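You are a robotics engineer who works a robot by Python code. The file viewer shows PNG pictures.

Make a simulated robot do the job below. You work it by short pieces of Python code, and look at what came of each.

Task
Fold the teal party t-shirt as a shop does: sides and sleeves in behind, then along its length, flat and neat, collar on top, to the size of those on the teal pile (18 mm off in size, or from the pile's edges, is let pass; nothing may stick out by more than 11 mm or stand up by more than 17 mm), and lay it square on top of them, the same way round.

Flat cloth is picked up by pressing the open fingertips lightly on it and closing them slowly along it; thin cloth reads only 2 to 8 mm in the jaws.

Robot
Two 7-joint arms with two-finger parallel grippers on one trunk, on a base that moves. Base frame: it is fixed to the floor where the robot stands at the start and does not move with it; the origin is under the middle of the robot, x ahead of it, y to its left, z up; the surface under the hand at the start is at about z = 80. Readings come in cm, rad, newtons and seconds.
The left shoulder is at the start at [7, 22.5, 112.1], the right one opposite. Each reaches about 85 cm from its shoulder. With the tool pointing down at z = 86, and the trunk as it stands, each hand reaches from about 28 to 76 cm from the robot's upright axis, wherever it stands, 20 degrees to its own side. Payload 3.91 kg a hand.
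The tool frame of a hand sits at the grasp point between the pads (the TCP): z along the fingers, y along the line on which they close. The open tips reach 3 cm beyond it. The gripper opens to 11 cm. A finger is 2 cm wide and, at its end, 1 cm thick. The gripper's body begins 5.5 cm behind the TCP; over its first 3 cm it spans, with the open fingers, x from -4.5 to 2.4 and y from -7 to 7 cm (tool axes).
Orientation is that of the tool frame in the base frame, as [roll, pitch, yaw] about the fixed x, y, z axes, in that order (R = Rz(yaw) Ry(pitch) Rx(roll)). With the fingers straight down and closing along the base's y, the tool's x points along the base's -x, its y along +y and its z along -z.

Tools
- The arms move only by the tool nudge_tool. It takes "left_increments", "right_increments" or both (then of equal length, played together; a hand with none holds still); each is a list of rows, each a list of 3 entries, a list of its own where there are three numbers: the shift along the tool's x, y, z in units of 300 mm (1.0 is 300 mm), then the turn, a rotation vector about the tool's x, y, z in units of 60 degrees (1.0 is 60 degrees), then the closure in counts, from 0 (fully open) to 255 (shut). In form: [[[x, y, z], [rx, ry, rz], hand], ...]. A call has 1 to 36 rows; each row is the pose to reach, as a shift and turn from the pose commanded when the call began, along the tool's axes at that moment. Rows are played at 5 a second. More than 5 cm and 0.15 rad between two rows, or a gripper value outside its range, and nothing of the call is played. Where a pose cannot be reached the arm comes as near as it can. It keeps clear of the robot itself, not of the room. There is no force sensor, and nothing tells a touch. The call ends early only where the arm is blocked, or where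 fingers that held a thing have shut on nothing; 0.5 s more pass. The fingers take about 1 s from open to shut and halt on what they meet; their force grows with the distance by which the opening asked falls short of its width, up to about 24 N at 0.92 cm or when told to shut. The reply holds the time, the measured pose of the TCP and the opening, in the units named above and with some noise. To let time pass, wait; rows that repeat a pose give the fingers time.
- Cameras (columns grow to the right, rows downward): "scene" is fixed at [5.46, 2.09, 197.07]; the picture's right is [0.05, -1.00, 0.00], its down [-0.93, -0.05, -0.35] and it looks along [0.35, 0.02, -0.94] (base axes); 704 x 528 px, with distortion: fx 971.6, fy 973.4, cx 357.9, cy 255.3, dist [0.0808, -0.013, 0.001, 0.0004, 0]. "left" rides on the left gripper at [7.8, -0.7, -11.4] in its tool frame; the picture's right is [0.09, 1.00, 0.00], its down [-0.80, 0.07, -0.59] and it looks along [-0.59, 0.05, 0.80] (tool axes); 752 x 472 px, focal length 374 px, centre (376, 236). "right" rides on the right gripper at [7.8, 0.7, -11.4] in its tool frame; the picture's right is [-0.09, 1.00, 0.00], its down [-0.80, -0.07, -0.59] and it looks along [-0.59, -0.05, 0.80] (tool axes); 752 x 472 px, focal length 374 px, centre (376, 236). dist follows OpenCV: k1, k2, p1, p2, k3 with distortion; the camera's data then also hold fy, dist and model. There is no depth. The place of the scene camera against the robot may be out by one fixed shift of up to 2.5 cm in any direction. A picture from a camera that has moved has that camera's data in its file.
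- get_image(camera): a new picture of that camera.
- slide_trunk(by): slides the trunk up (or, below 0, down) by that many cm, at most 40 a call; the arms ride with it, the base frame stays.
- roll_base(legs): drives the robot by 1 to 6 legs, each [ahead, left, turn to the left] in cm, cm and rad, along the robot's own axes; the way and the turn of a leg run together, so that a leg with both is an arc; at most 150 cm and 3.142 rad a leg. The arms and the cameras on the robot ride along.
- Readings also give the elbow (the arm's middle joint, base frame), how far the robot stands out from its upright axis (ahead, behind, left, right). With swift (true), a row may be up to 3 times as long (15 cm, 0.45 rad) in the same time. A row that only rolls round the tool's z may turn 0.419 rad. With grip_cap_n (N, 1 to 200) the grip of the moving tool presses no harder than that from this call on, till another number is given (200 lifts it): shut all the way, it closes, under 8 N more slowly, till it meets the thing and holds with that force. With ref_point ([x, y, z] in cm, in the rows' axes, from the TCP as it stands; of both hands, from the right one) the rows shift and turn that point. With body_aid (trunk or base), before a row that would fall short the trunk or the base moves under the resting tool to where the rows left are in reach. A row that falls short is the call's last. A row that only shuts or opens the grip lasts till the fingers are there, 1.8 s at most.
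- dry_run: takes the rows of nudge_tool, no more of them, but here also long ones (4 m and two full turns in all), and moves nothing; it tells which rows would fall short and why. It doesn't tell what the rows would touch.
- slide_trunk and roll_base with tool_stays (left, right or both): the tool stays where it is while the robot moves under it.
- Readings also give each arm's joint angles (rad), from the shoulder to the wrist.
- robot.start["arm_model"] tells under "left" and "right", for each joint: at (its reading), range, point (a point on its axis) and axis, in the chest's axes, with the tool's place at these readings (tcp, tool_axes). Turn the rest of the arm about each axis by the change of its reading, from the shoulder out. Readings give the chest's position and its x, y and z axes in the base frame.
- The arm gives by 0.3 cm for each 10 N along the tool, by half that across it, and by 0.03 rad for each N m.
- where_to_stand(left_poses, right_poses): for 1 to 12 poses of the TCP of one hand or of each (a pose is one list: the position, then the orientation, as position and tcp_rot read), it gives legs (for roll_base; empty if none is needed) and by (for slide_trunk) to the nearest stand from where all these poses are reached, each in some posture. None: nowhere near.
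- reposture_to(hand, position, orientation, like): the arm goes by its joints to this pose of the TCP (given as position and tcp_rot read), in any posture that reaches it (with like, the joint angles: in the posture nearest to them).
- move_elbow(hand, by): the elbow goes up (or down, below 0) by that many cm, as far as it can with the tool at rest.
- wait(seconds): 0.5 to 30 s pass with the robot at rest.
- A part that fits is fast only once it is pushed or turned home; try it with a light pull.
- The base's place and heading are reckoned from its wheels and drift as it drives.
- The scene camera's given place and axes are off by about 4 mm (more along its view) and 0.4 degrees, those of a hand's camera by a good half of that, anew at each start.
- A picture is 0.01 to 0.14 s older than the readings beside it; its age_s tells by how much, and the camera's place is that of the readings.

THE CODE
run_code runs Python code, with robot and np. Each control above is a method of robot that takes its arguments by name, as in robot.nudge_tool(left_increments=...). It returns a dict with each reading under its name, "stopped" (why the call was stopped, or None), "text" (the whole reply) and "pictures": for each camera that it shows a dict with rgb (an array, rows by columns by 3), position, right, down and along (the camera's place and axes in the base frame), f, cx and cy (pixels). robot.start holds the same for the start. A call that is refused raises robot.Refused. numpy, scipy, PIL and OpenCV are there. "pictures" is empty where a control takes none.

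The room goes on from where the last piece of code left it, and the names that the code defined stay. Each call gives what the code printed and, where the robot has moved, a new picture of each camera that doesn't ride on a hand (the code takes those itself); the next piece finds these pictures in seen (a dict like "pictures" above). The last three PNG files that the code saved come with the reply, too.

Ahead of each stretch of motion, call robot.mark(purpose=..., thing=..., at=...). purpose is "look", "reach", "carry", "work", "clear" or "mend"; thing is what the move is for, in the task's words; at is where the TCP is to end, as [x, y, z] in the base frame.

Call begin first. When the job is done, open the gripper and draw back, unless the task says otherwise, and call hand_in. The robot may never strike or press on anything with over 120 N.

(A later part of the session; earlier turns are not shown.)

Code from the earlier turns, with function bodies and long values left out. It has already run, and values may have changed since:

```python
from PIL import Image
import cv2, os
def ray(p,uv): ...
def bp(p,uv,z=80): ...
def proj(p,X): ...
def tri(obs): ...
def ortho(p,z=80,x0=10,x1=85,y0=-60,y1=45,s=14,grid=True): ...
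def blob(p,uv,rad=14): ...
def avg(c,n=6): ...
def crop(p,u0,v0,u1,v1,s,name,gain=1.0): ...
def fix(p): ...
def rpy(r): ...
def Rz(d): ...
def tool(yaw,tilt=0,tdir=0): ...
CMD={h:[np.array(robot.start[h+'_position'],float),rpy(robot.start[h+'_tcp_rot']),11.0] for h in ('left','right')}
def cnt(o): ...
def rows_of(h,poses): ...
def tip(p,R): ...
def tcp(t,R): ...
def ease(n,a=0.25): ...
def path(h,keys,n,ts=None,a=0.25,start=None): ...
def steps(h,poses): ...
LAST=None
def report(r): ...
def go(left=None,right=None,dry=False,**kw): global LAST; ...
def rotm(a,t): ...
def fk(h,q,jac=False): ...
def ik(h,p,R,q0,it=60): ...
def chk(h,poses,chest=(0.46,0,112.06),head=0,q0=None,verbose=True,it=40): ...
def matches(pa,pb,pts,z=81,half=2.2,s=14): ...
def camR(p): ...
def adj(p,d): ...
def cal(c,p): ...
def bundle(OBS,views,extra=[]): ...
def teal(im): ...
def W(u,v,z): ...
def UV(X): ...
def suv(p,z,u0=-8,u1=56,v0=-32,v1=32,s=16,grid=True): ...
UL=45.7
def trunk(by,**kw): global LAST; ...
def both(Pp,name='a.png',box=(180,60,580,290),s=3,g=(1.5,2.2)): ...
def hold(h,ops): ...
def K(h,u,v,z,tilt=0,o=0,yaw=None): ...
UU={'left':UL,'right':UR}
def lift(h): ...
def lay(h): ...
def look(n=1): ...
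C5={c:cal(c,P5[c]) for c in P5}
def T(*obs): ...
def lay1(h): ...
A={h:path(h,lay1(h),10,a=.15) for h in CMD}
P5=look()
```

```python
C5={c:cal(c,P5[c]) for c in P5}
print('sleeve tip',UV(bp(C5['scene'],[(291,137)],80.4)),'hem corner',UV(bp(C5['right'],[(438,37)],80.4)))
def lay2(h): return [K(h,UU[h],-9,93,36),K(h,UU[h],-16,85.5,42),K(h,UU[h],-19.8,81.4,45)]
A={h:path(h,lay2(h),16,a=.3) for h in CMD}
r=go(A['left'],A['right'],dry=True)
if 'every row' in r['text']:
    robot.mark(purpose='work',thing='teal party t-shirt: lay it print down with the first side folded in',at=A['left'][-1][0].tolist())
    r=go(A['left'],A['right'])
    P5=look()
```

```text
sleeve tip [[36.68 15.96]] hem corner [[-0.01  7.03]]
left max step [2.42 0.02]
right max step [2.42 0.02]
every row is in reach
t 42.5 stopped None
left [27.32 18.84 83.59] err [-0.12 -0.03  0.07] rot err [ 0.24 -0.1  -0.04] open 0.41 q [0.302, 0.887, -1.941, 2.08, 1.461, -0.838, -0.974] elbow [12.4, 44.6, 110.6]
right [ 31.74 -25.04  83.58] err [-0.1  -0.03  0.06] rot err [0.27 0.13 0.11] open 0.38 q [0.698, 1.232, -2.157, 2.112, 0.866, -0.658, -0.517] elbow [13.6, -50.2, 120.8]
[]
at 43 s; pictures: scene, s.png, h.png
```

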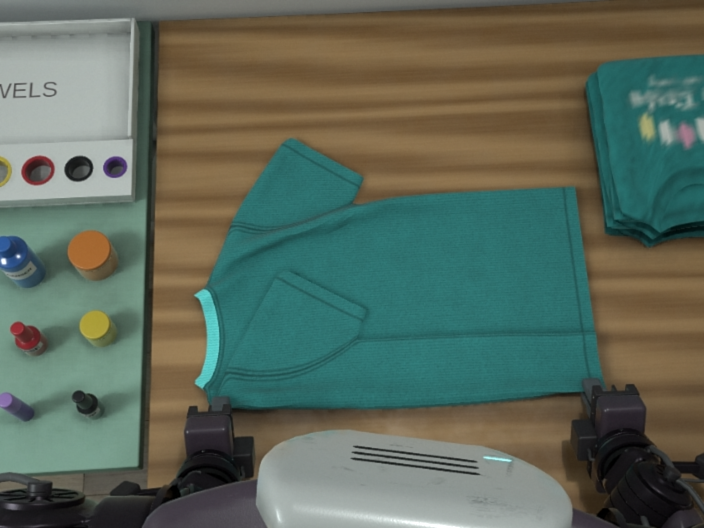

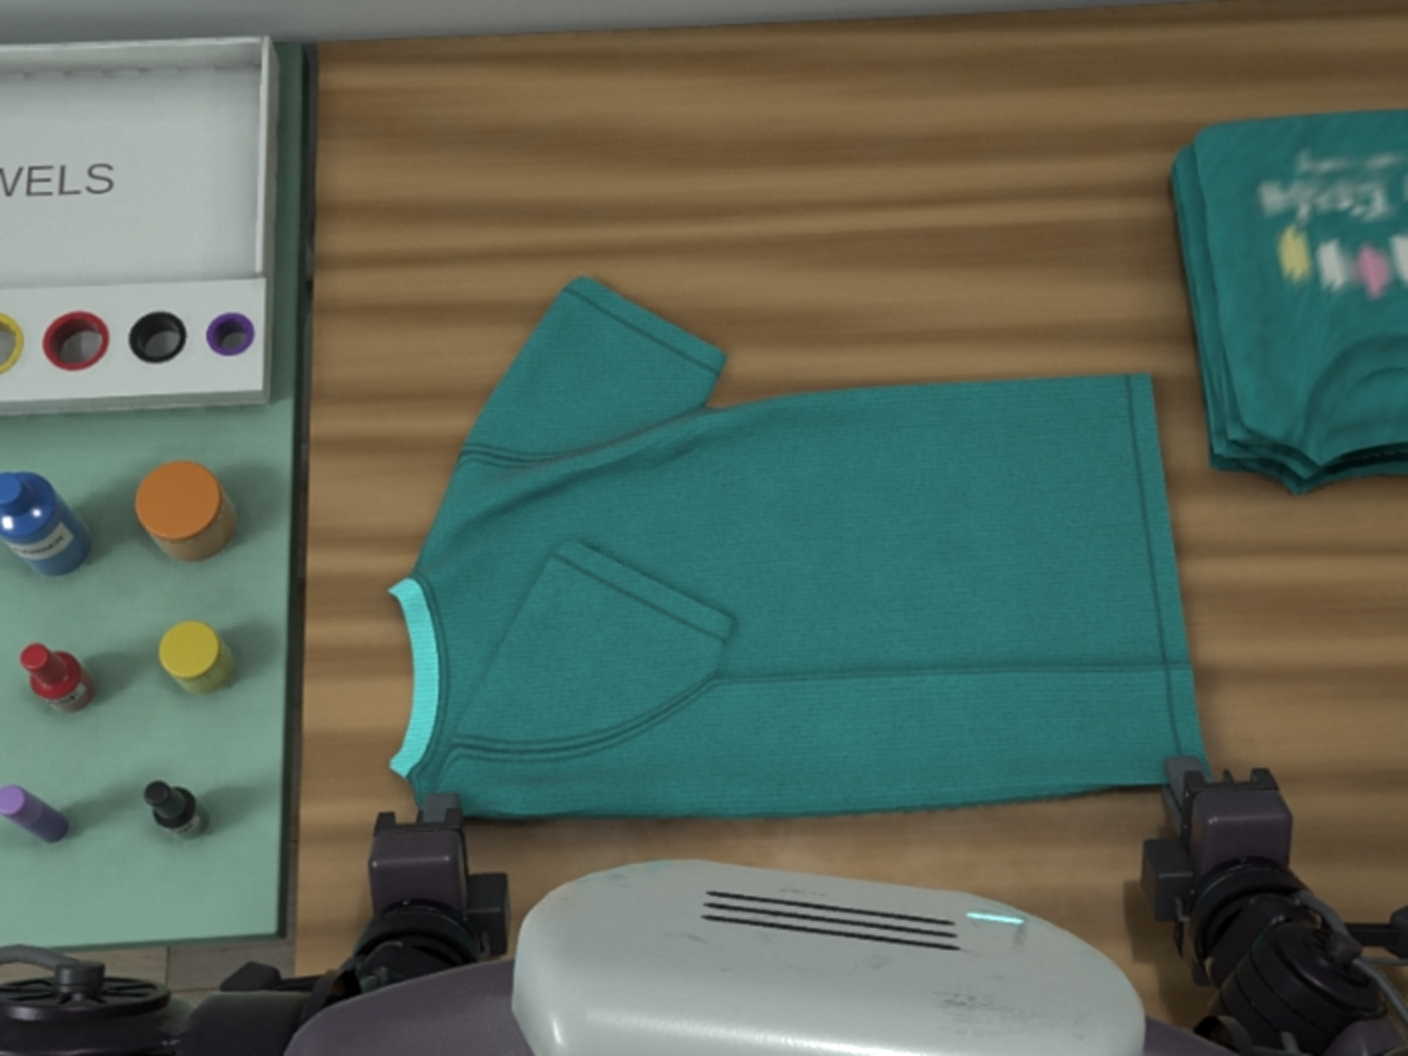

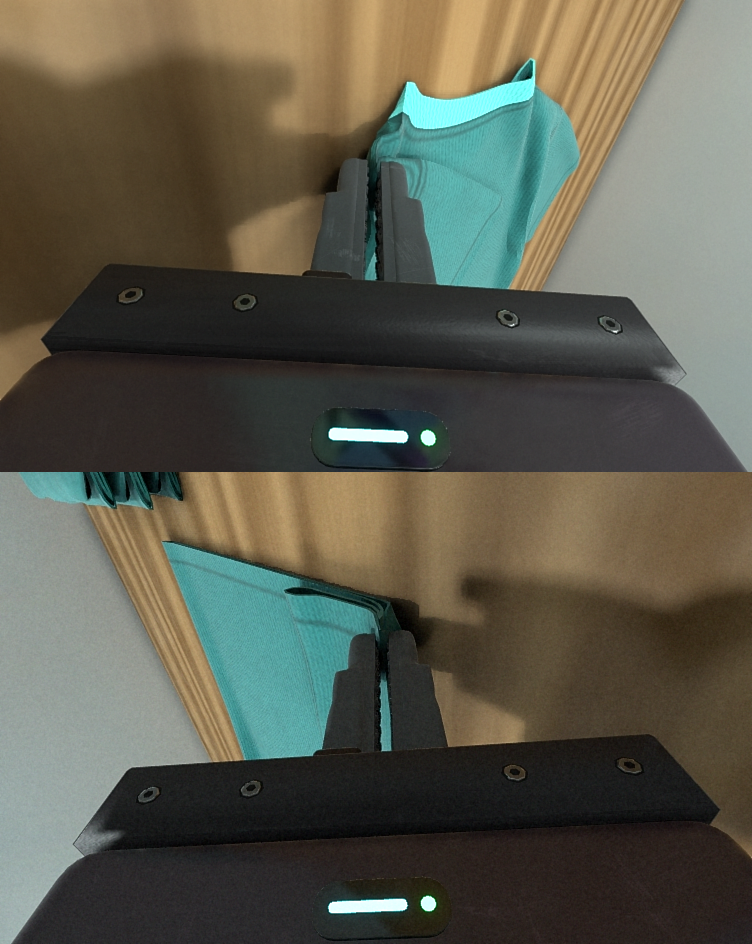

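```python
P5={c:avg(c,4) for c in ('scene','left','right')};C5={c:cal(c,P5[c]) for c in P5}
def sv(p,name='a.png',z=80.5,u0=-4,u1=54,v0=-27,v1=20,s=22,g=1.35):
    Image.fromarray(np.clip(suv(p,z,u0,u1,v0,v1,s)*g,0,255).astype(np.uint8)).save(name)
sv(C5['scene'])
crop(P5['left'],330,40,600,290,4,'b.png',1.5)
A={h:path(h,[K(h,UU[h],-21.5,81.4,45)],4) for h in CMD}
r=go(A['left'],A['right'],dry=True)
```

```text
left max step [0.54 0.  ]
right max step [0.54 0.  ]
every row is in reach
at 43 s; pictures: scene, a.png, b.png
```

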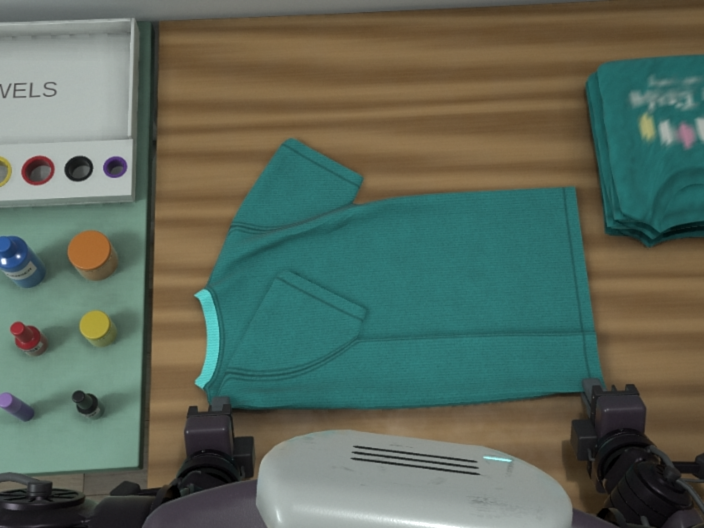

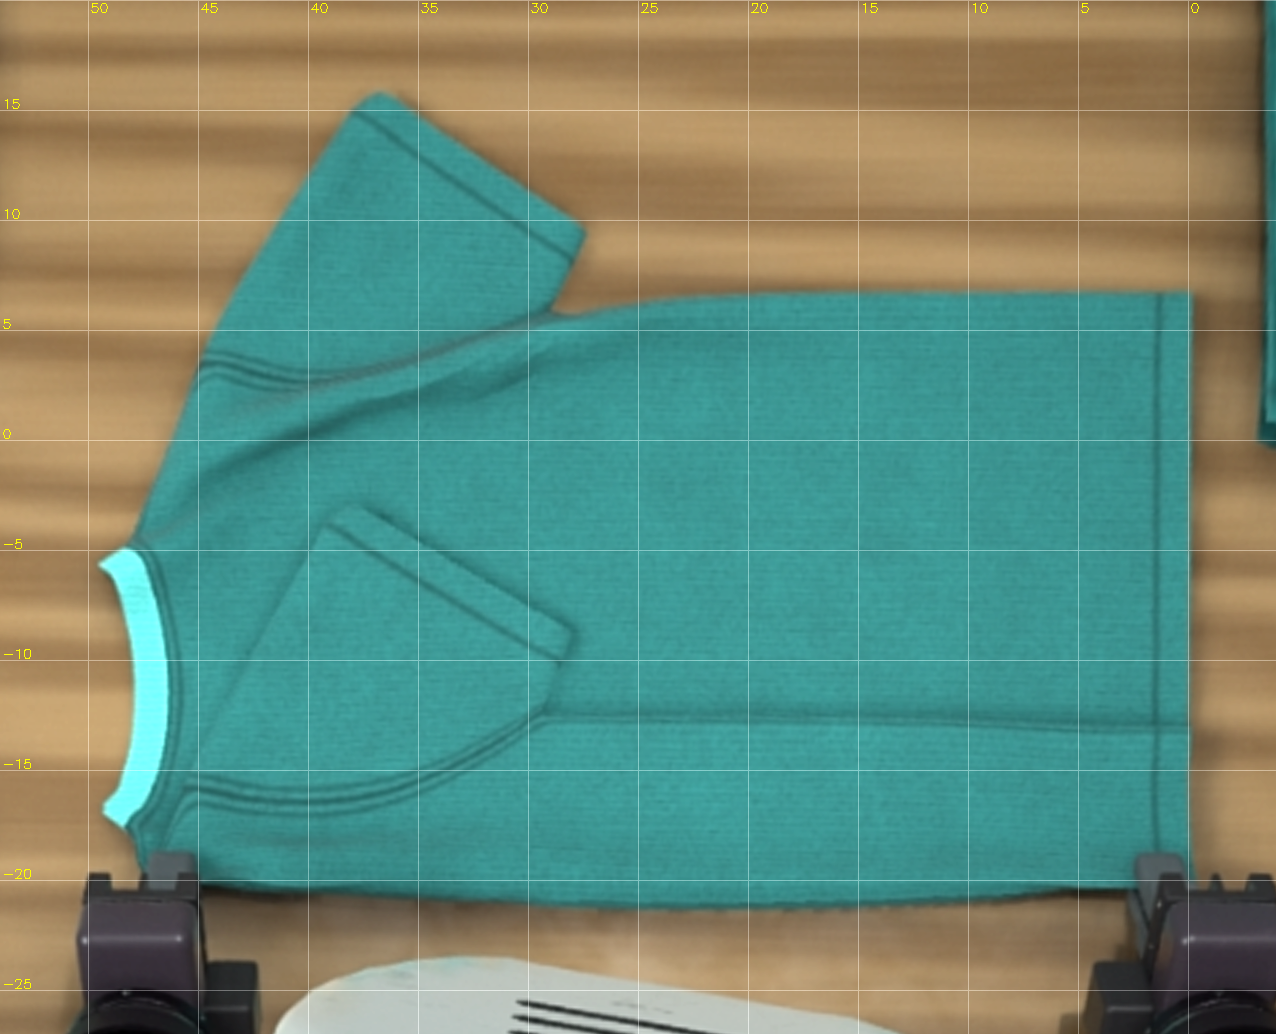

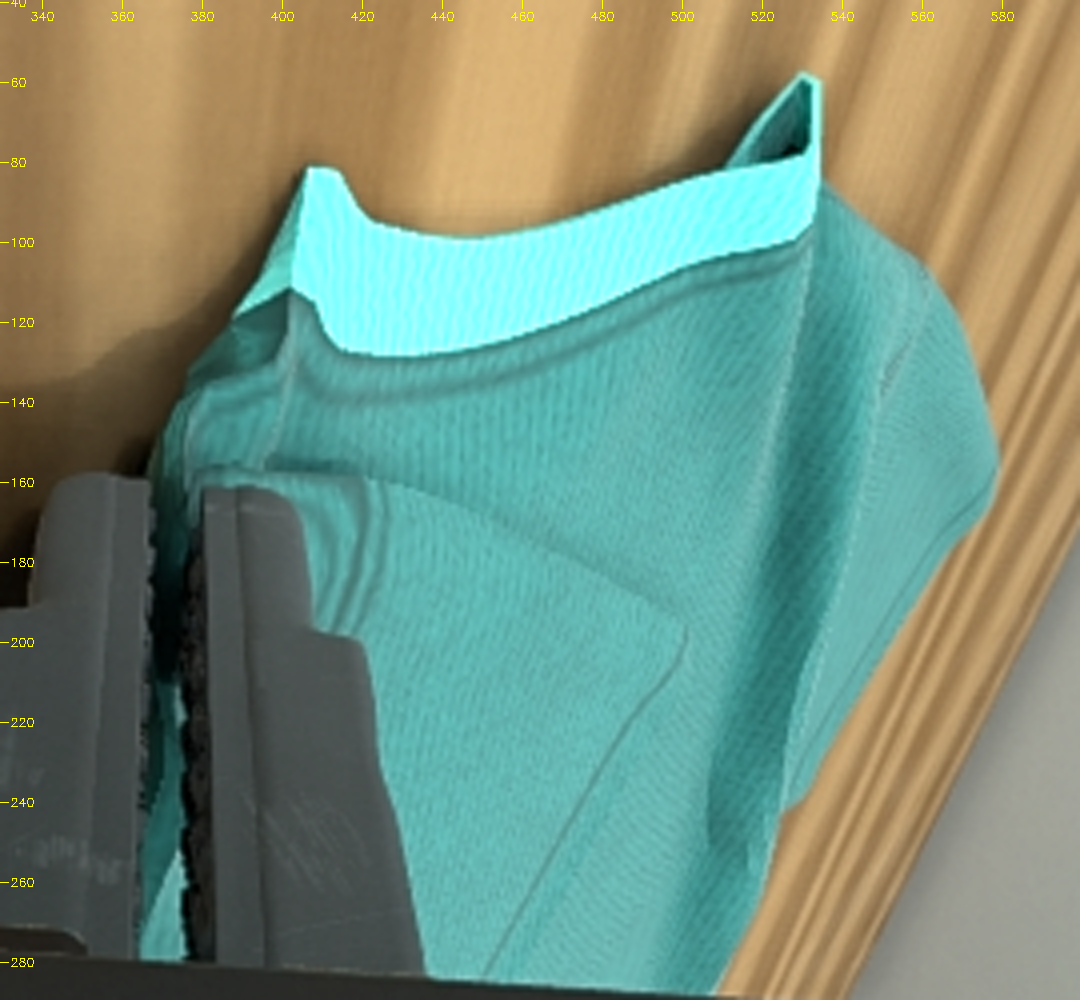

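```python
def release(h): 
    u=UU[h]
    return [K(h,u,-19.9,81.6,45,1.3),K(h,u,-20.0,81.8,45,1.9),K(h,u,-20.1,81.9,45,2.0),K(h,u,-20.6,82.0,44,2.0),K(h,u,-21.4,82.3,43,2.0),K(h,u,-22.2,83.0,41,2.0)]
G2={'left':(36.3,13.5,3.6),'right':(1.7,5.4,3.2)}
def nxt(h):
    u,v,o=G2[h];u0=UU[h]
    return [K(h,u0,-22,86,36,2.2),K(h,u0+(u-u0)*.2,-12,91,24,2.6),K(h,u,v-4,88,4,o),K(h,u,v,83.5,0,o)]
A={}
for h in CMD:
    a=release(h);A[h]=a+path(h,nxt(h),20,start=a[-1],a=.2)
r=go(A['left'],A['right'],dry=True)
```

```text
left max step [3.23 0.05]
right max step [2.56 0.05]
every row is in reach
at 43 s; pictures: scene
```

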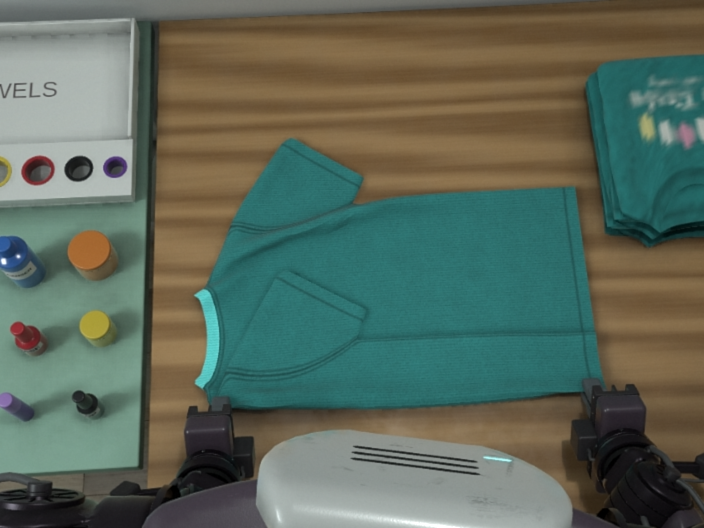

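```python
robot.mark(purpose='clear',thing='teal party t-shirt: first fold',at=A['left'][9][0].tolist())
r=go(A['left'][:10],A['right'][:10])
P6=look(3);C6={c:cal(c,P6[c]) for c in P6};sv(C6['scene'],'s.png')
```

```text
t 45.3 stopped None
left [27.02 18.6  90.54] err [-0.15 -0.01  0.1 ] rot err [ 0.11  0.09 -0.15] open 2.3 q [-0.054, 0.991, -1.412, 2.421, 1.332, -1.061, -1.286] elbow [6.3, 46.5, 112.2]
right [ 30.56 -25.19  89.72] err [-0.13 -0.07  0.1 ] rot err [ 0.02 -0.24 -0.  ] open 2.28 q [0.876, 1.518, -2.054, 2.4, 0.3, -0.801, -0.288] elbow [9.0, -52.4, 127.4]
[]
at 45 s; pictures: scene, h.png, s.png
```

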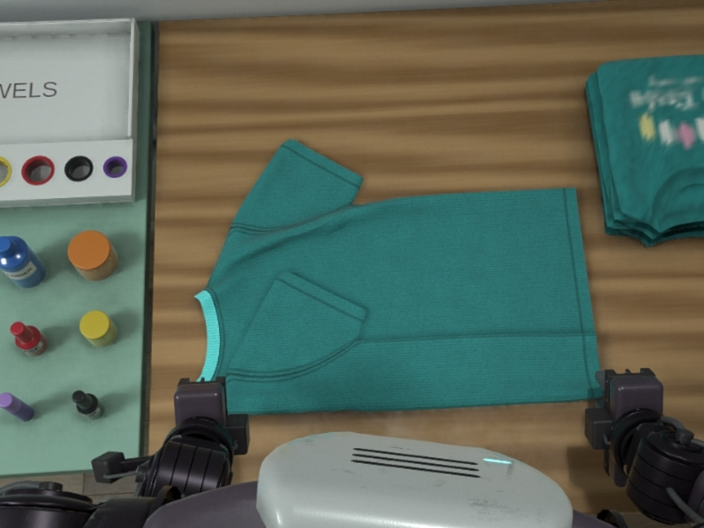

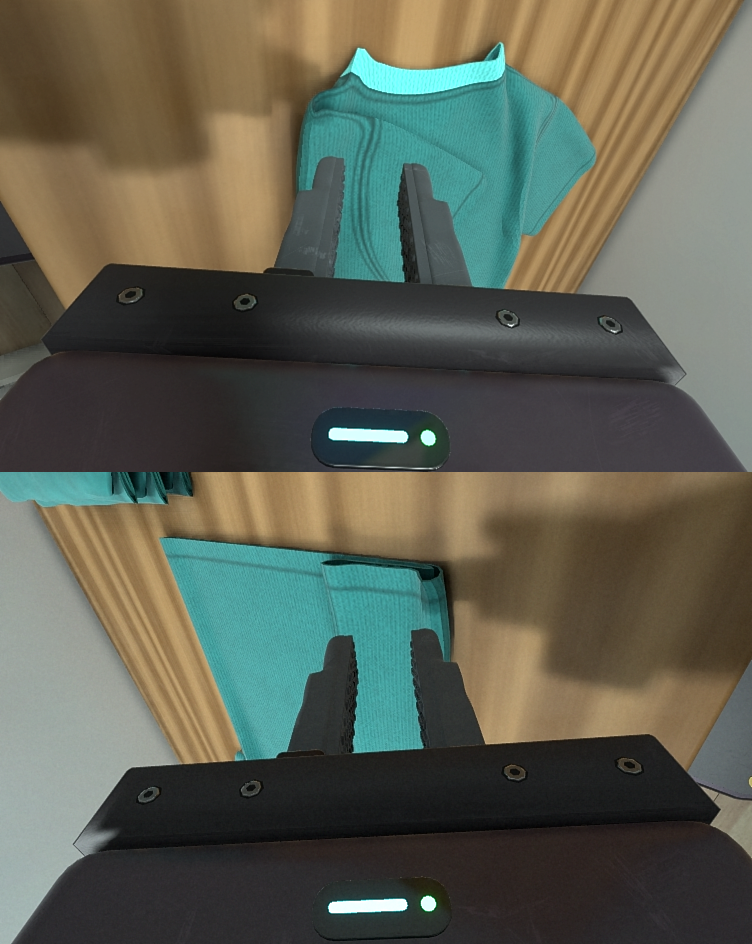

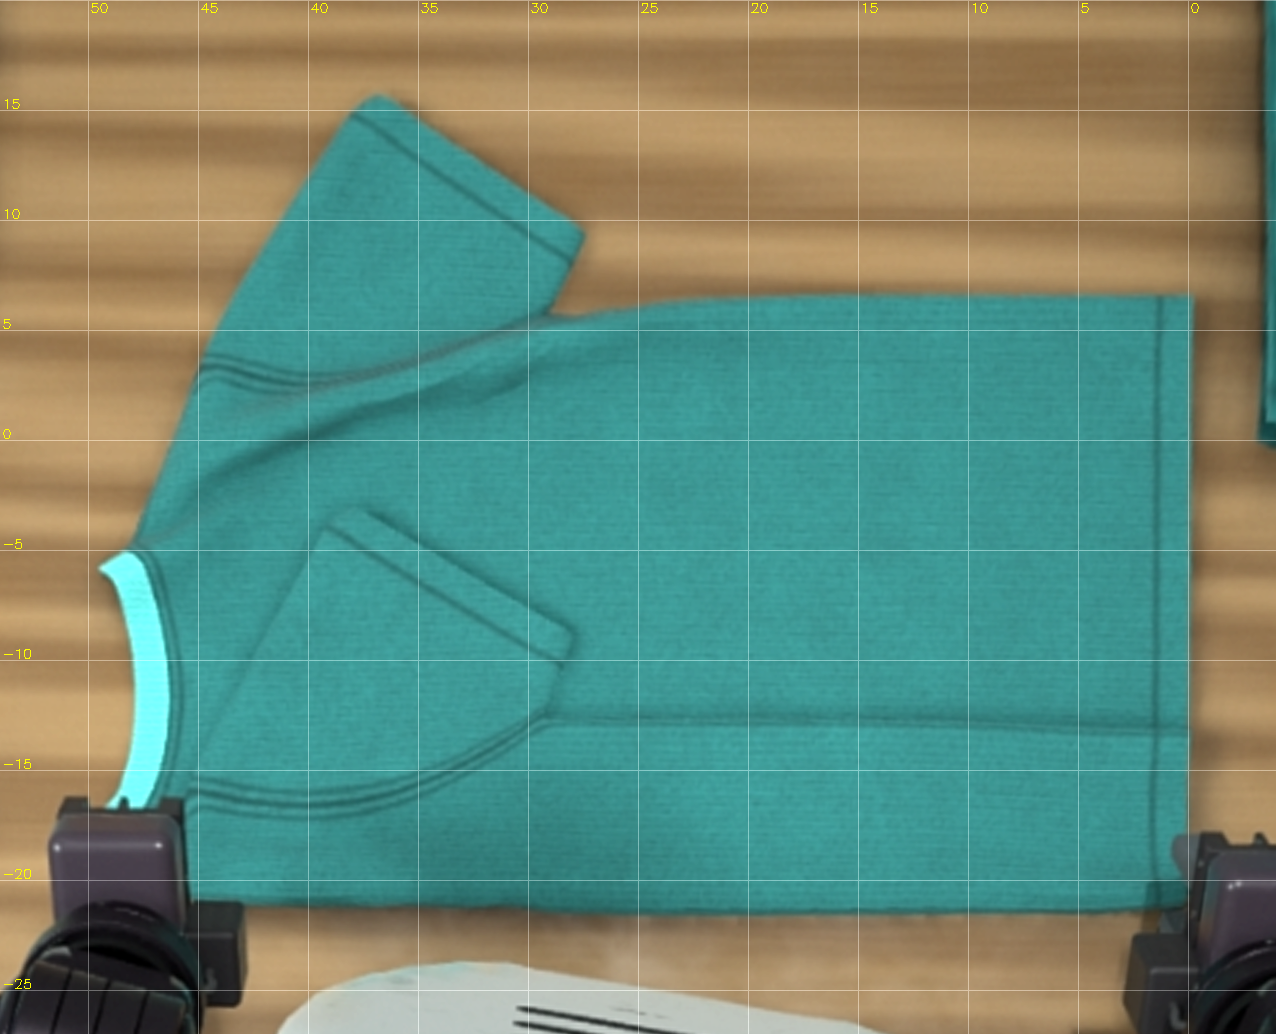

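```python
r=go(A['left'][10:],A['right'][10:],dry=True)
if 'every row' in r['text']:
    robot.mark(purpose='reach',thing='teal party t-shirt: far sleeve and hem corner',at=A['left'][-1][0].tolist())
    r=go(A['left'][10:],A['right'][10:])
    P6=look(2);C6={c:cal(c,P6[c]) for c in P6}
    Image.fromarray(np.clip(np.hstack([suv(C6['left'],80.35,28,44,2,22,36),suv(C6['right'],80.35,-4,12,-6,14,36)])*1.6,0,255).astype(np.uint8)).save('s.png')
```

```text
left max step [3.23 0.05]
right max step [2.56 0.05]
every row is in reach
t 49.8 stopped None
left [63.54 13.07 86.56] err [-0.09  0.02  0.06] rot err [-0.12  0.01 -0.09] open 3.5 q [0.698, -0.134, -0.143, 0.838, 0.269, -1.539, -1.546] elbow [27.6, 18.2, 108.8]
right [ 58.9  -22.19  86.59] err [-0.11 -0.    0.09] rot err [ 0.12 -0.08  0.11] open 2.98 q [1.304, 0.449, -1.684, 0.925, -1.237, -0.059, 0.379] elbow [33.8, -33.7, 122.7]
[]
at 50 s; pictures: scene, h.png, s.png
```

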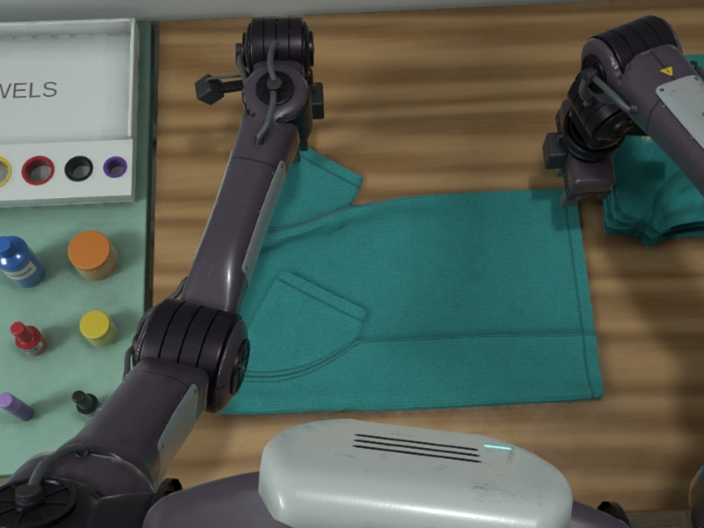

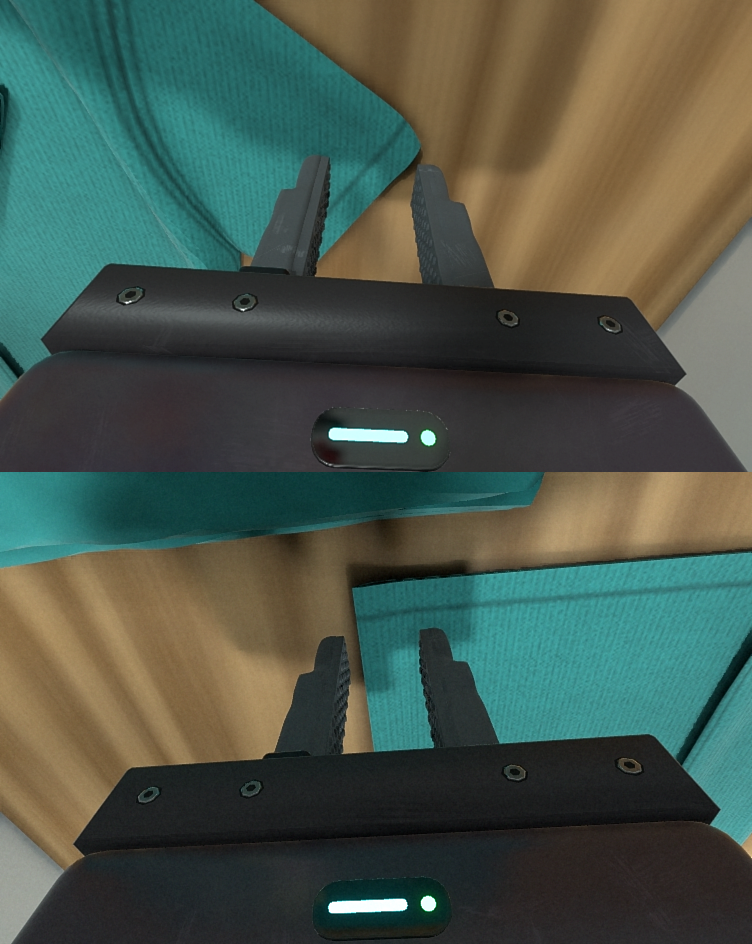

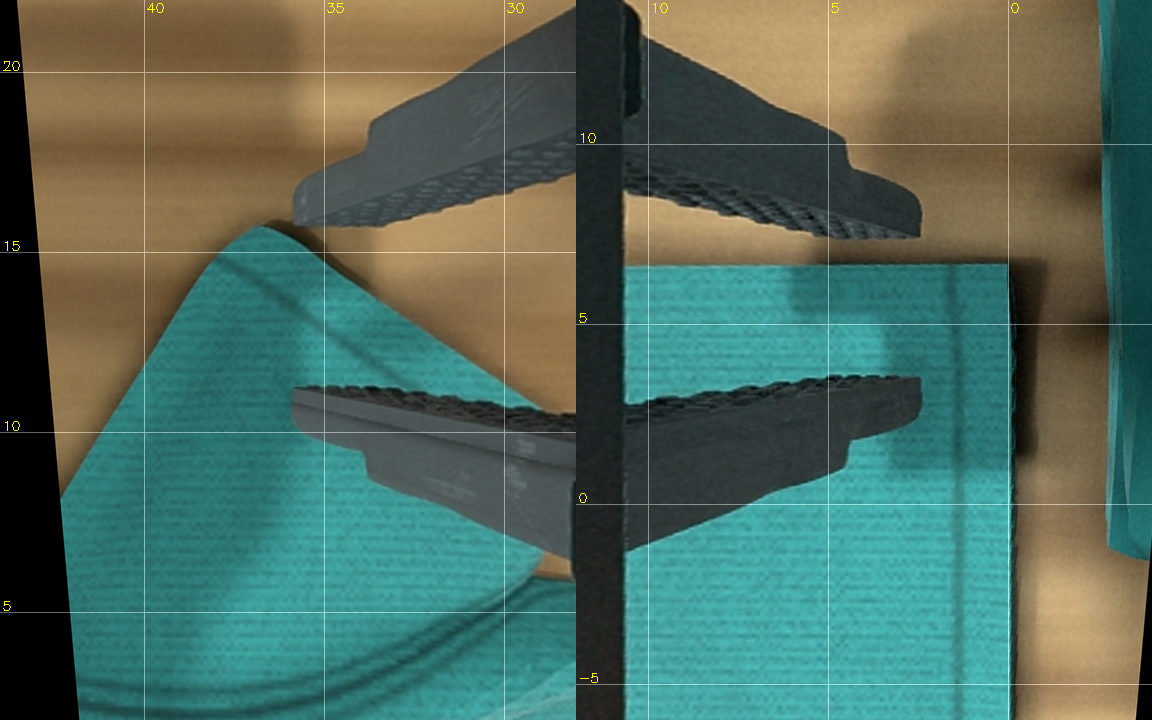

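```python
G2={'left':(36.6,14.0,3.5),'right':(1.6,5.35,3.0)}
def down2(h): u,v,o=G2[h]; return path(h,[K(h,u,v,79.95,0,o)],5)
def close2(h):
    u,v,o=G2[h];sh={'left':.6,'right':.9}[h]; ops=list(np.linspace(o,1.3,5)[1:])+[0,0,0]
    return [K(h,u,v-sh*min(1,(i+1)/6),79.95,0,oo) for i,oo in enumerate(ops)]
VH=-1.35
def arc(h,v0,v1,zend,n=22,kz=.8,tilt=40,u1=None):
    u=G2[h][0];c=(v0+v1)/2;r=(v0-v1)/2;s=ease(n,.25);out=[]
    for t in s:
        ph=np.pi*t; out.append(K(h,u+((u1 or u)-u)*t,c+r*np.cos(ph),80.2+(zend-80.2)*t+kz*r*np.sin(ph),tilt*np.clip((t-.35)/.65,0,1),0))
    return out
A={h:down2(h)+close2(h)[-1:] for h in CMD}
A['left']+=arc('left',13.4,-15.5,82.2);A['right']+=arc('right',4.45,-6.6,81.9)
r=go(A['left'],A['right'],dry=True)
o=chk('left',A['left'][::3],np.array(LAST['chest position']),q0=LAST['left_joint angles'])
```

```text
left max step [2.8  0.06]
right max step [1.19 0.06]
every row is in reach
left [63.68 13.09 86.07] err 0.00 margin 0.28 j2 [ 0.72 -0.12 -0.13  0.78  0.11 -1.51 -1.41] elbow [ 28.32  18.5  109.22]
left [64.04 13.36 83.38] err 0.00 margin 0.30 j2 [ 0.76 -0.1  -0.12  0.64 -0.04 -1.41 -1.28] elbow [ 29.3   19.04 110.15]
left [63.49 13.34 83.58] err 0.00 margin 0.32 j2 [ 0.73 -0.09 -0.12  0.7  -0.15 -1.43 -1.17] elbow [ 28.72  19.56 109.45]
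left [62.76 13.26 87.06] err 0.00 margin 0.32 j2 [ 0.67 -0.08 -0.1   0.88 -0.23 -1.57 -1.1 ] elbow [ 27.52  19.7  108.26]
left [58.64 12.85 92.4 ] err 0.00 margin 0.21 j6 [ 0.51 -0.11 -0.1   1.27 -0.18 -1.8  -1.15] elbow [ 23.73  18.98 105.38]
left [51.4  12.13 95.44] err 0.00 margin 0.12 j6 [ 0.26 -0.03 -0.26  1.72  0.01 -1.89 -1.22] elbow [ 16.93  20.94 101.86]
left [43.17 11.3  95.12] err 0.00 margin 0.26 j6 [-0.02  0.2  -0.47  2.09  0.09 -1.75 -1.06] elbow [  8.61  27.57 100.69]
left [36.44 10.63 91.58] err 0.00 margin 0.27 j4 [ 0.    0.68 -0.89  2.25  0.13 -1.48 -0.55] elbow [  8.65  40.11 106.03]
left [33.24 10.31 86.69] err 0.00 margin 0.34 j4 [ 0.92  0.78 -2.06  2.17  0.25 -1.41  0.17] elbow [ 24.65  42.17 115.82]
left [32.82 10.27 84.5 ] err 0.00 margin 0.25 j3 [ 1.11  0.61 -2.32  2.1   0.2  -1.43  0.48] elbow [ 29.36  38.44 117.79]
at 50 s; pictures: scene
```

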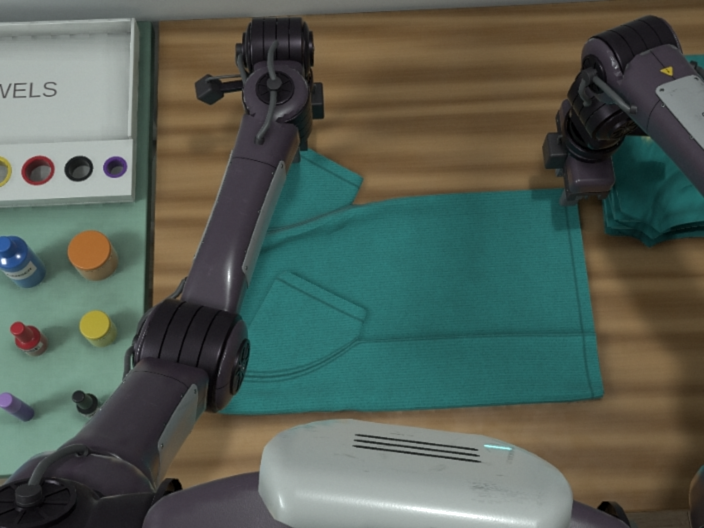

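```python
A={}
for h in CMD:
    d=down2(h);A[h]=d+close2(h)
r=go(A['left'],A['right'])
P6={c:avg(c,2) for c in ('left','right')};both(P6,g=(1.5,1.8))
```

```text
t 52.5 stopped None
left [63.52 13.31 83.27] err [ 0.02 -0.03  0.32] rot err [ 0.05 -0.49 -0.21] open 0.24 q [0.714, -0.141, -0.113, 0.719, 0.236, -1.428, -1.531] elbow [27.9, 18.1, 109.1]
right [ 58.06 -22.35  83.23] err [-0.02  0.03  0.28] rot err [0.11 0.03 0.11] open 0.26 q [1.243, 0.428, -1.696, 0.876, -1.176, -0.065, 0.353] elbow [33.5, -33.2, 121.0]
[]
at 53 s; pictures: scene, a.png
```

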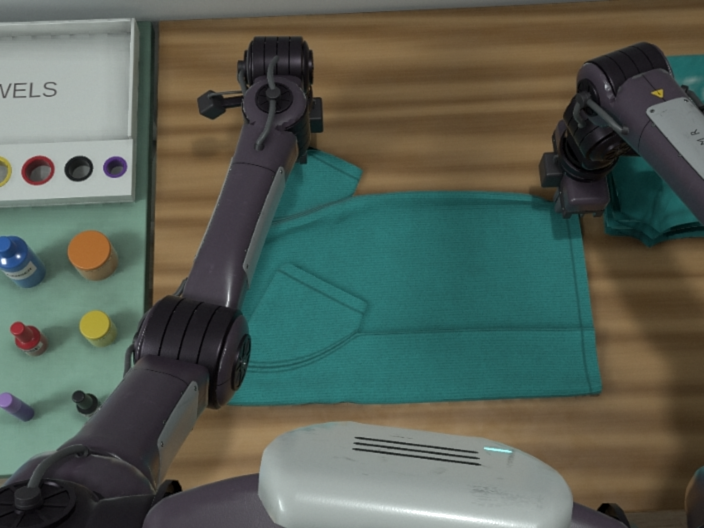

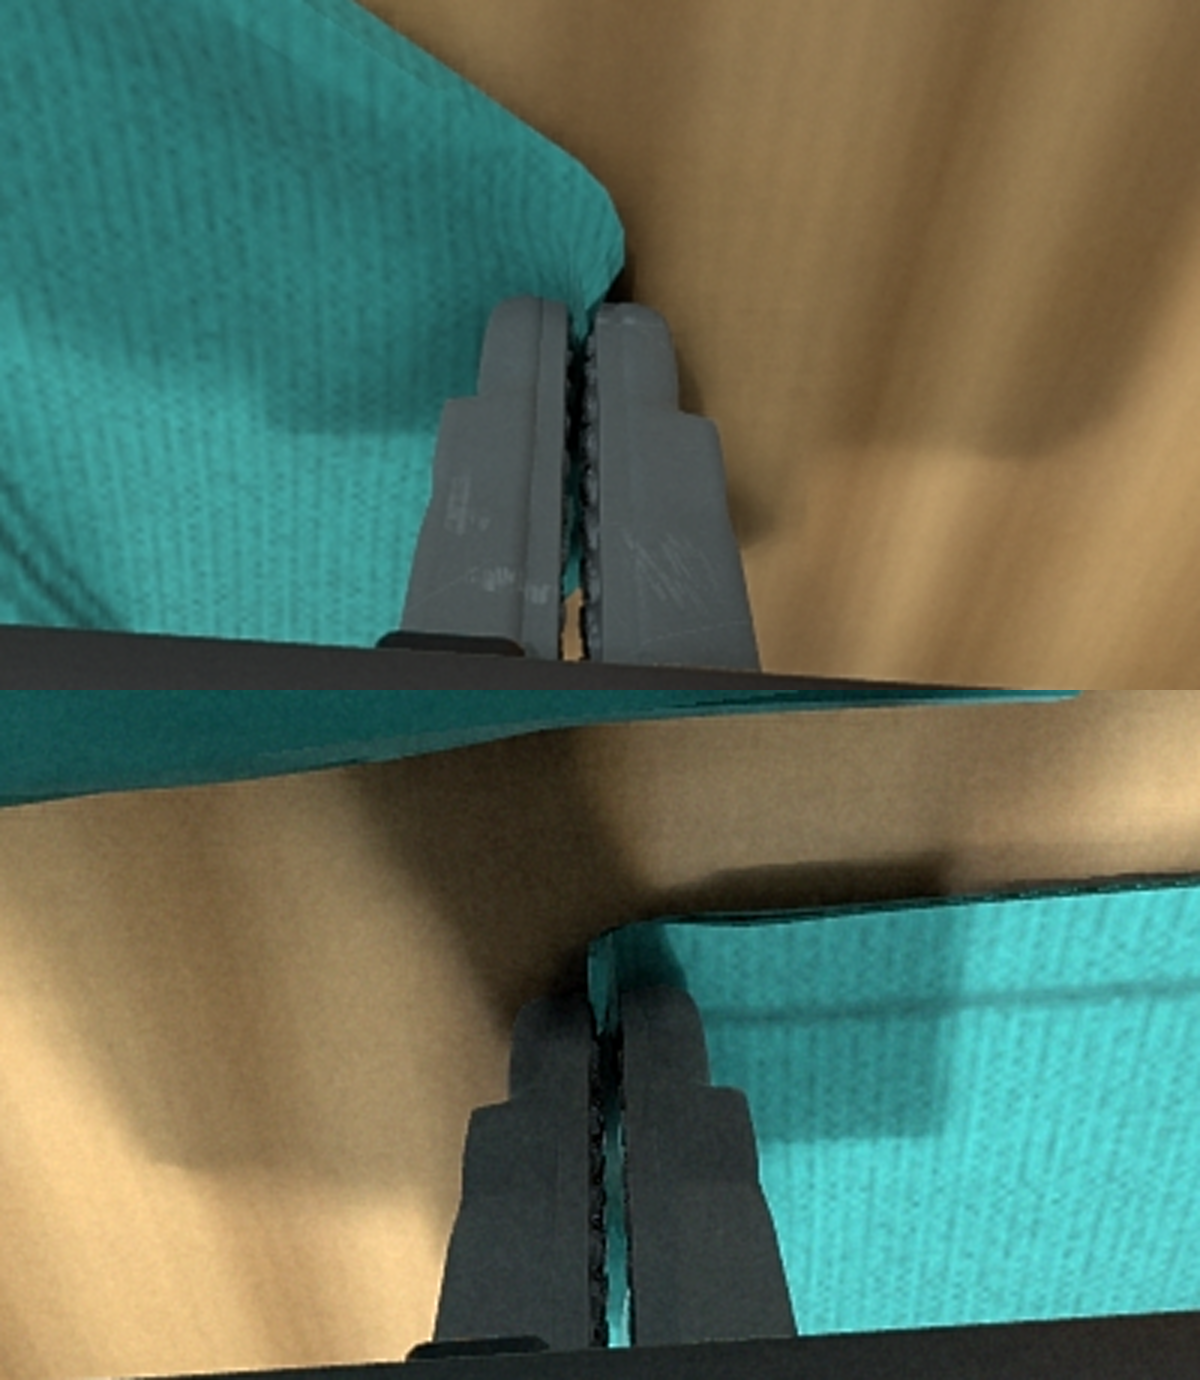

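```python
def edgev(p,us,v0,v1,z=80.6):
    """v of the teal/wood border between v0 and v1 at each u"""
    s=20;im=suv(p,z,-6,56,v0,v1,s,False);m=teal(im);out=[]
    for u in us:
        c=m[:,int((56-u)*s)-2:int((56-u)*s)+3].mean(1)>.5;i=np.where(c[1:]!=c[:-1])[0]
        out.append([round(float(v1-(k+1)/s),2) for k in i])
    return out
sc=cal('scene',avg('scene',3));print(edgev(sc,[1,5,10,20,30,40,44],-24,-18))
A={'left':arc('left',13.4,-14.0,82.2,u1=37.2),'right':arc('right',4.45,-5.9,81.9)}
robot.mark(purpose='work',thing='teal party t-shirt: fold the second side and sleeve in',at=A['left'][-1][0].tolist())
r=go(A['left'],A['right'])
P7=look(3);C7={c:cal(c,P7[c]) for c in P7};sv(C7['scene'],'s.png',v1=8)
print(edgev(C7['scene'],[1,5,10,20,30,40,44],-24,4))
```

```text
[[-20.7], [-20.85], [-20.8], [-20.75], [-20.4], [-20.15], [-19.9]]
t 58.0 stopped None
left [34.1  10.95 84.54] err [-0.15 -0.06  0.04] rot err [-0.13  0.19 -0.04] open 0.24 q [0.833, 0.646, -2.204, 2.028, 1.126, -1.332, -0.515] elbow [24.6, 39.3, 112.7]
right [ 45.78 -23.62  84.3 ] err [-0.08 -0.02  0.1 ] rot err [-0.01  0.09  0.06] open 0.26 q [0.991, 1.124, -1.904, 1.937, 0.023, -0.728, 0.045] elbow [18.9, -48.7, 121.7]
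[]
[[-1.25, -3.25, -16.6, -20.65], [-1.1, -20.85], [-1.1, -20.8], [-1.2, -20.75], [-1.2, -20.35], [-0.85, -12.1], [-0.65, -19.9]]
at 58 s; pictures: scene, h.png, s.png
```

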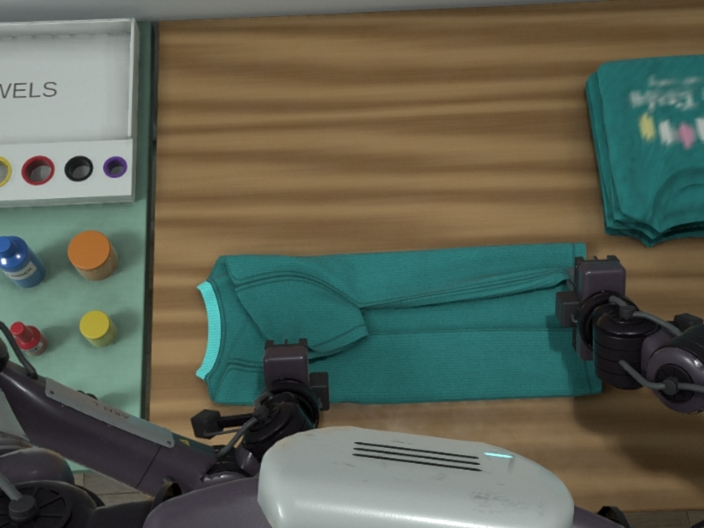

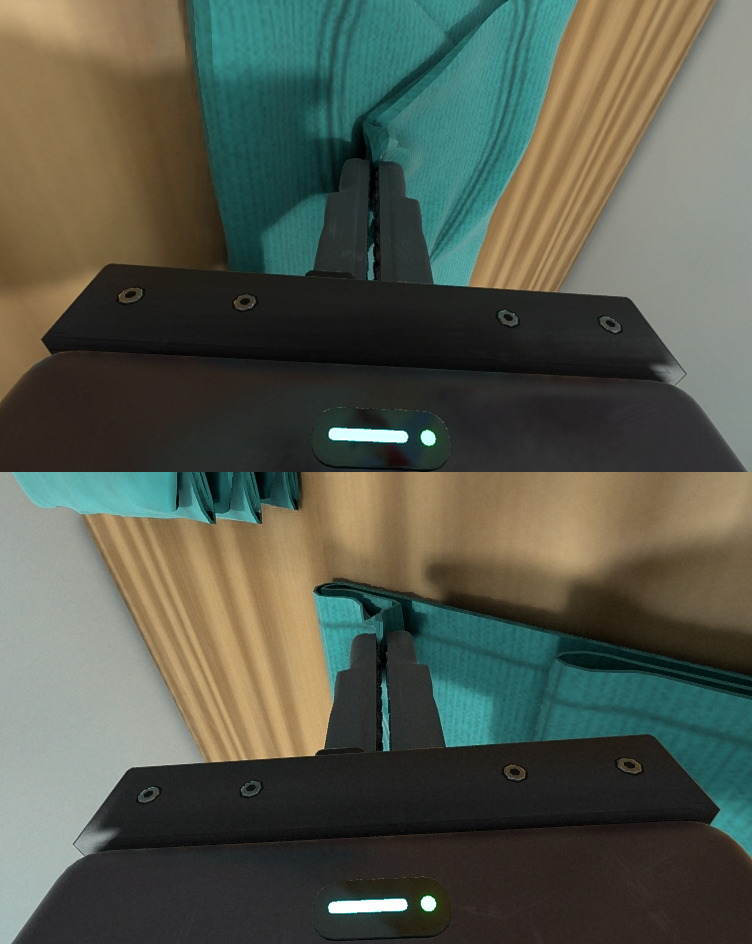

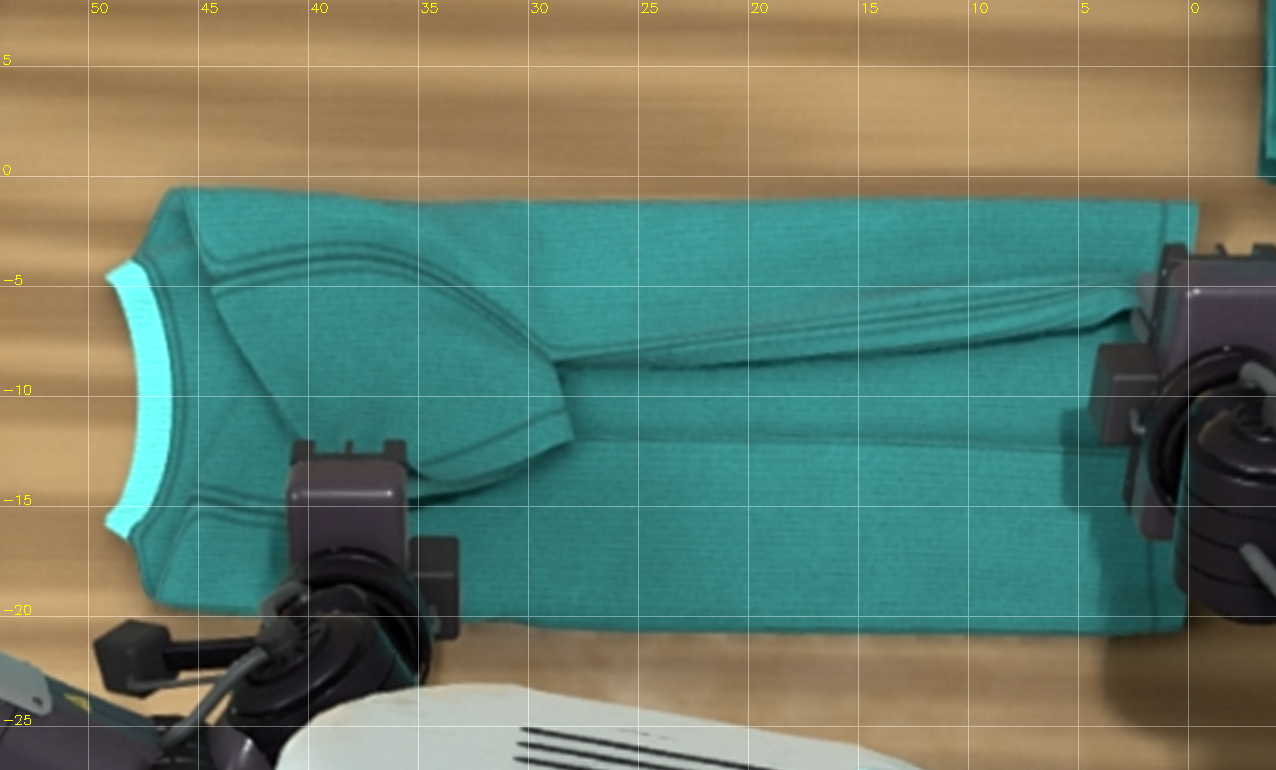

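```python
def rel2(h,u,v,z):
    a=[K(h,u,v-.2,z,40,1.3),K(h,u,v-.5,z,40,1.9),K(h,u,v-.9,z,40,2.1),K(h,u,v-1.6,z,40,2.1),K(h,u,v-2.5,z+.1,40,2.1),K(h,u,v-3.4,z+.4,39,2.1),K(h,u,v-4.2,z+1.1,37,2.1)]
    return a+path(h,[K(h,u,v-5,z+7,20,2.6)],5,start=a[-1],a=.3)
A={'left':rel2('left',37.2,-14.0,82.2),'right':rel2('right',1.6,-5.9,81.9)}
r=go(A['left'],A['right'],dry=True)
if 'every row' in r['text']:
    robot.mark(purpose='clear',thing='teal party t-shirt: second fold',at=A['left'][-1][0].tolist())
    r=go(A['left'],A['right'])
    P7=look(3);C7={c:cal(c,P7[c]) for c in P7};sv(C7['scene'],'s.png',v1=8)
    print(edgev(C7['scene'],[1,5,10,20,30,40,44],-24,4))
```

```text
left max step [1.7  0.08]
right max step [1.7  0.08]
every row is in reach
t 60.8 stopped None
left [29.98 10.57 92.05] err [-0.2  -0.03  0.03] rot err [0.08 0.32 0.08] open 2.54 q [0.391, 0.766, -1.541, 2.334, 1.08, -1.644, -1.007] elbow [15.8, 41.8, 109.0]
right [ 41.64 -24.02  91.85] err [-0.14 -0.01  0.13] rot err [ 0.23 -0.01  0.17] open 2.54 q [1.201, 1.19, -1.663, 2.126, -0.965, -0.574, 0.653] elbow [19.0, -49.6, 125.4]
[]
[[-1.15, -6.95, -10.9, -20.65], [-1.05, -20.85], [-0.95, -20.8], [-1.0, -20.75], [-1.1, -20.4], [-0.8, -11.6], [-0.6, -16.25]]
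at 61 s; pictures: scene, h.png, s.png
```

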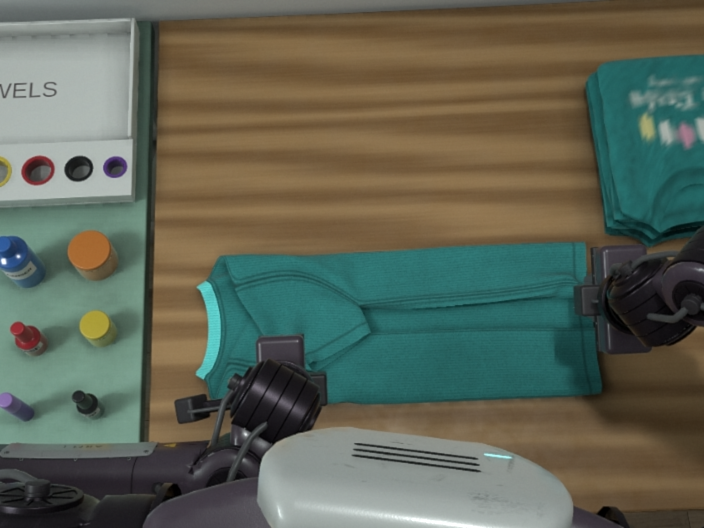

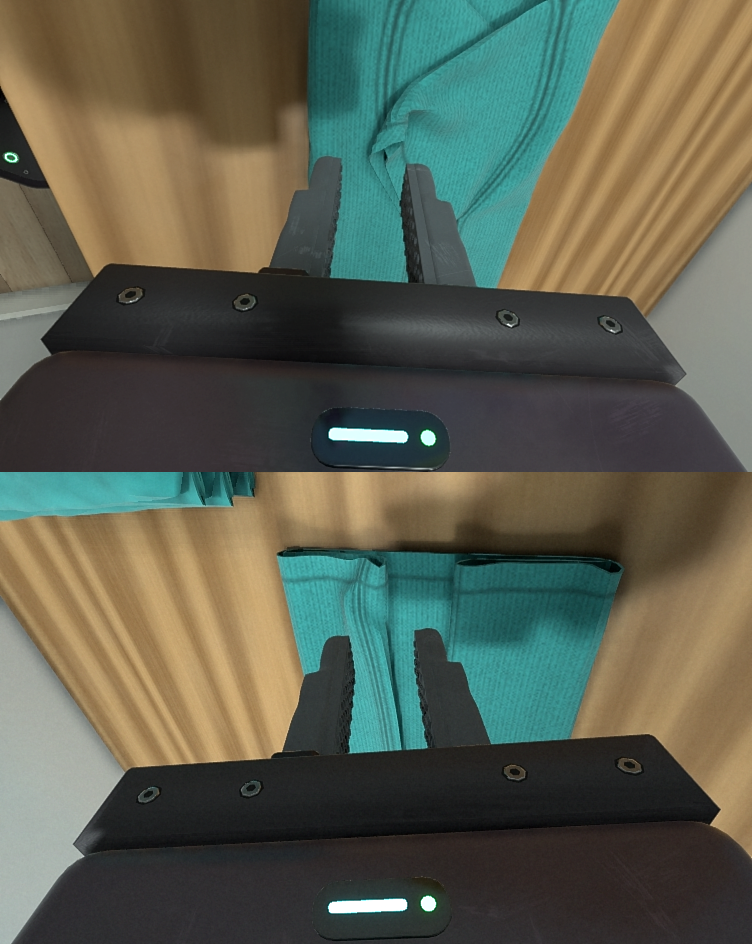

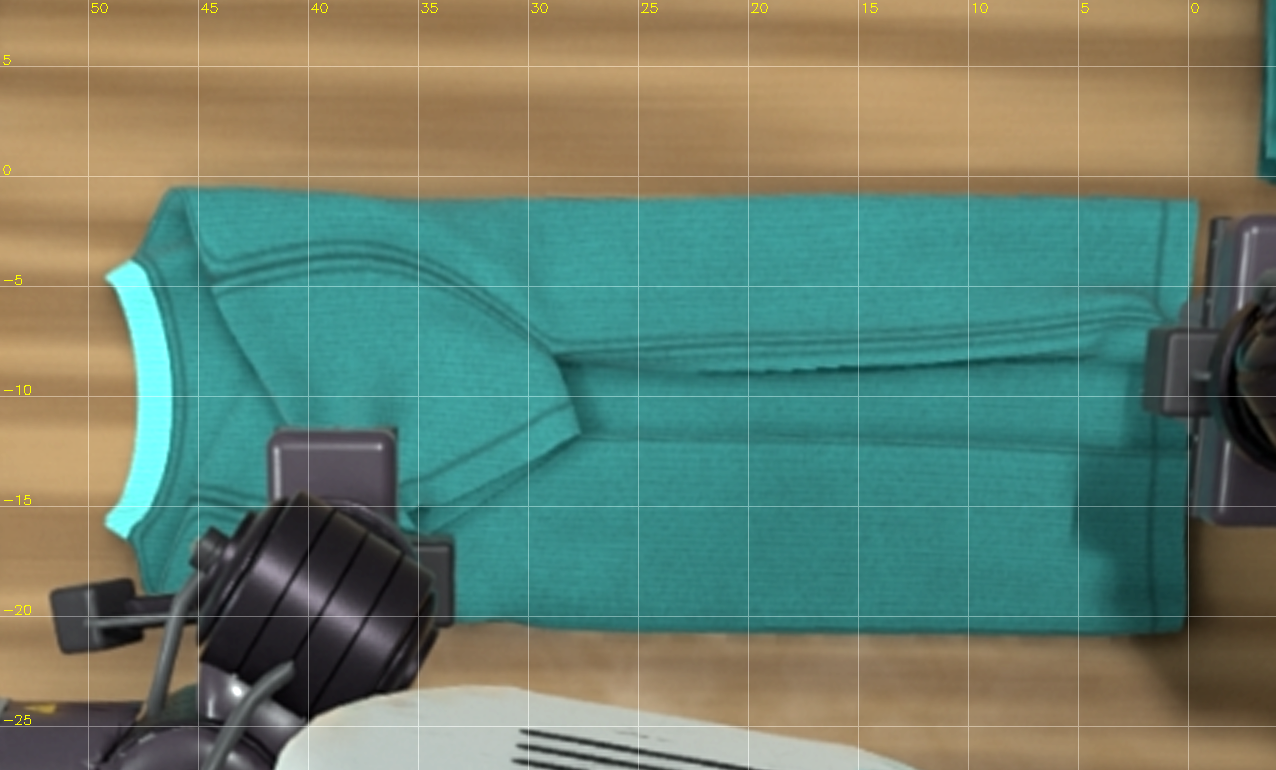

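```python
crop(P7['left'],290,0,580,280,4,'a.png',1.4)
crop(P7['right'],260,50,640,290,3,'b.png',1.8)
crop(P7['scene'],180,230,420,420,5,'c.png',1.4)
```

```text
at 61 s; pictures: a.png, b.png, c.png
```

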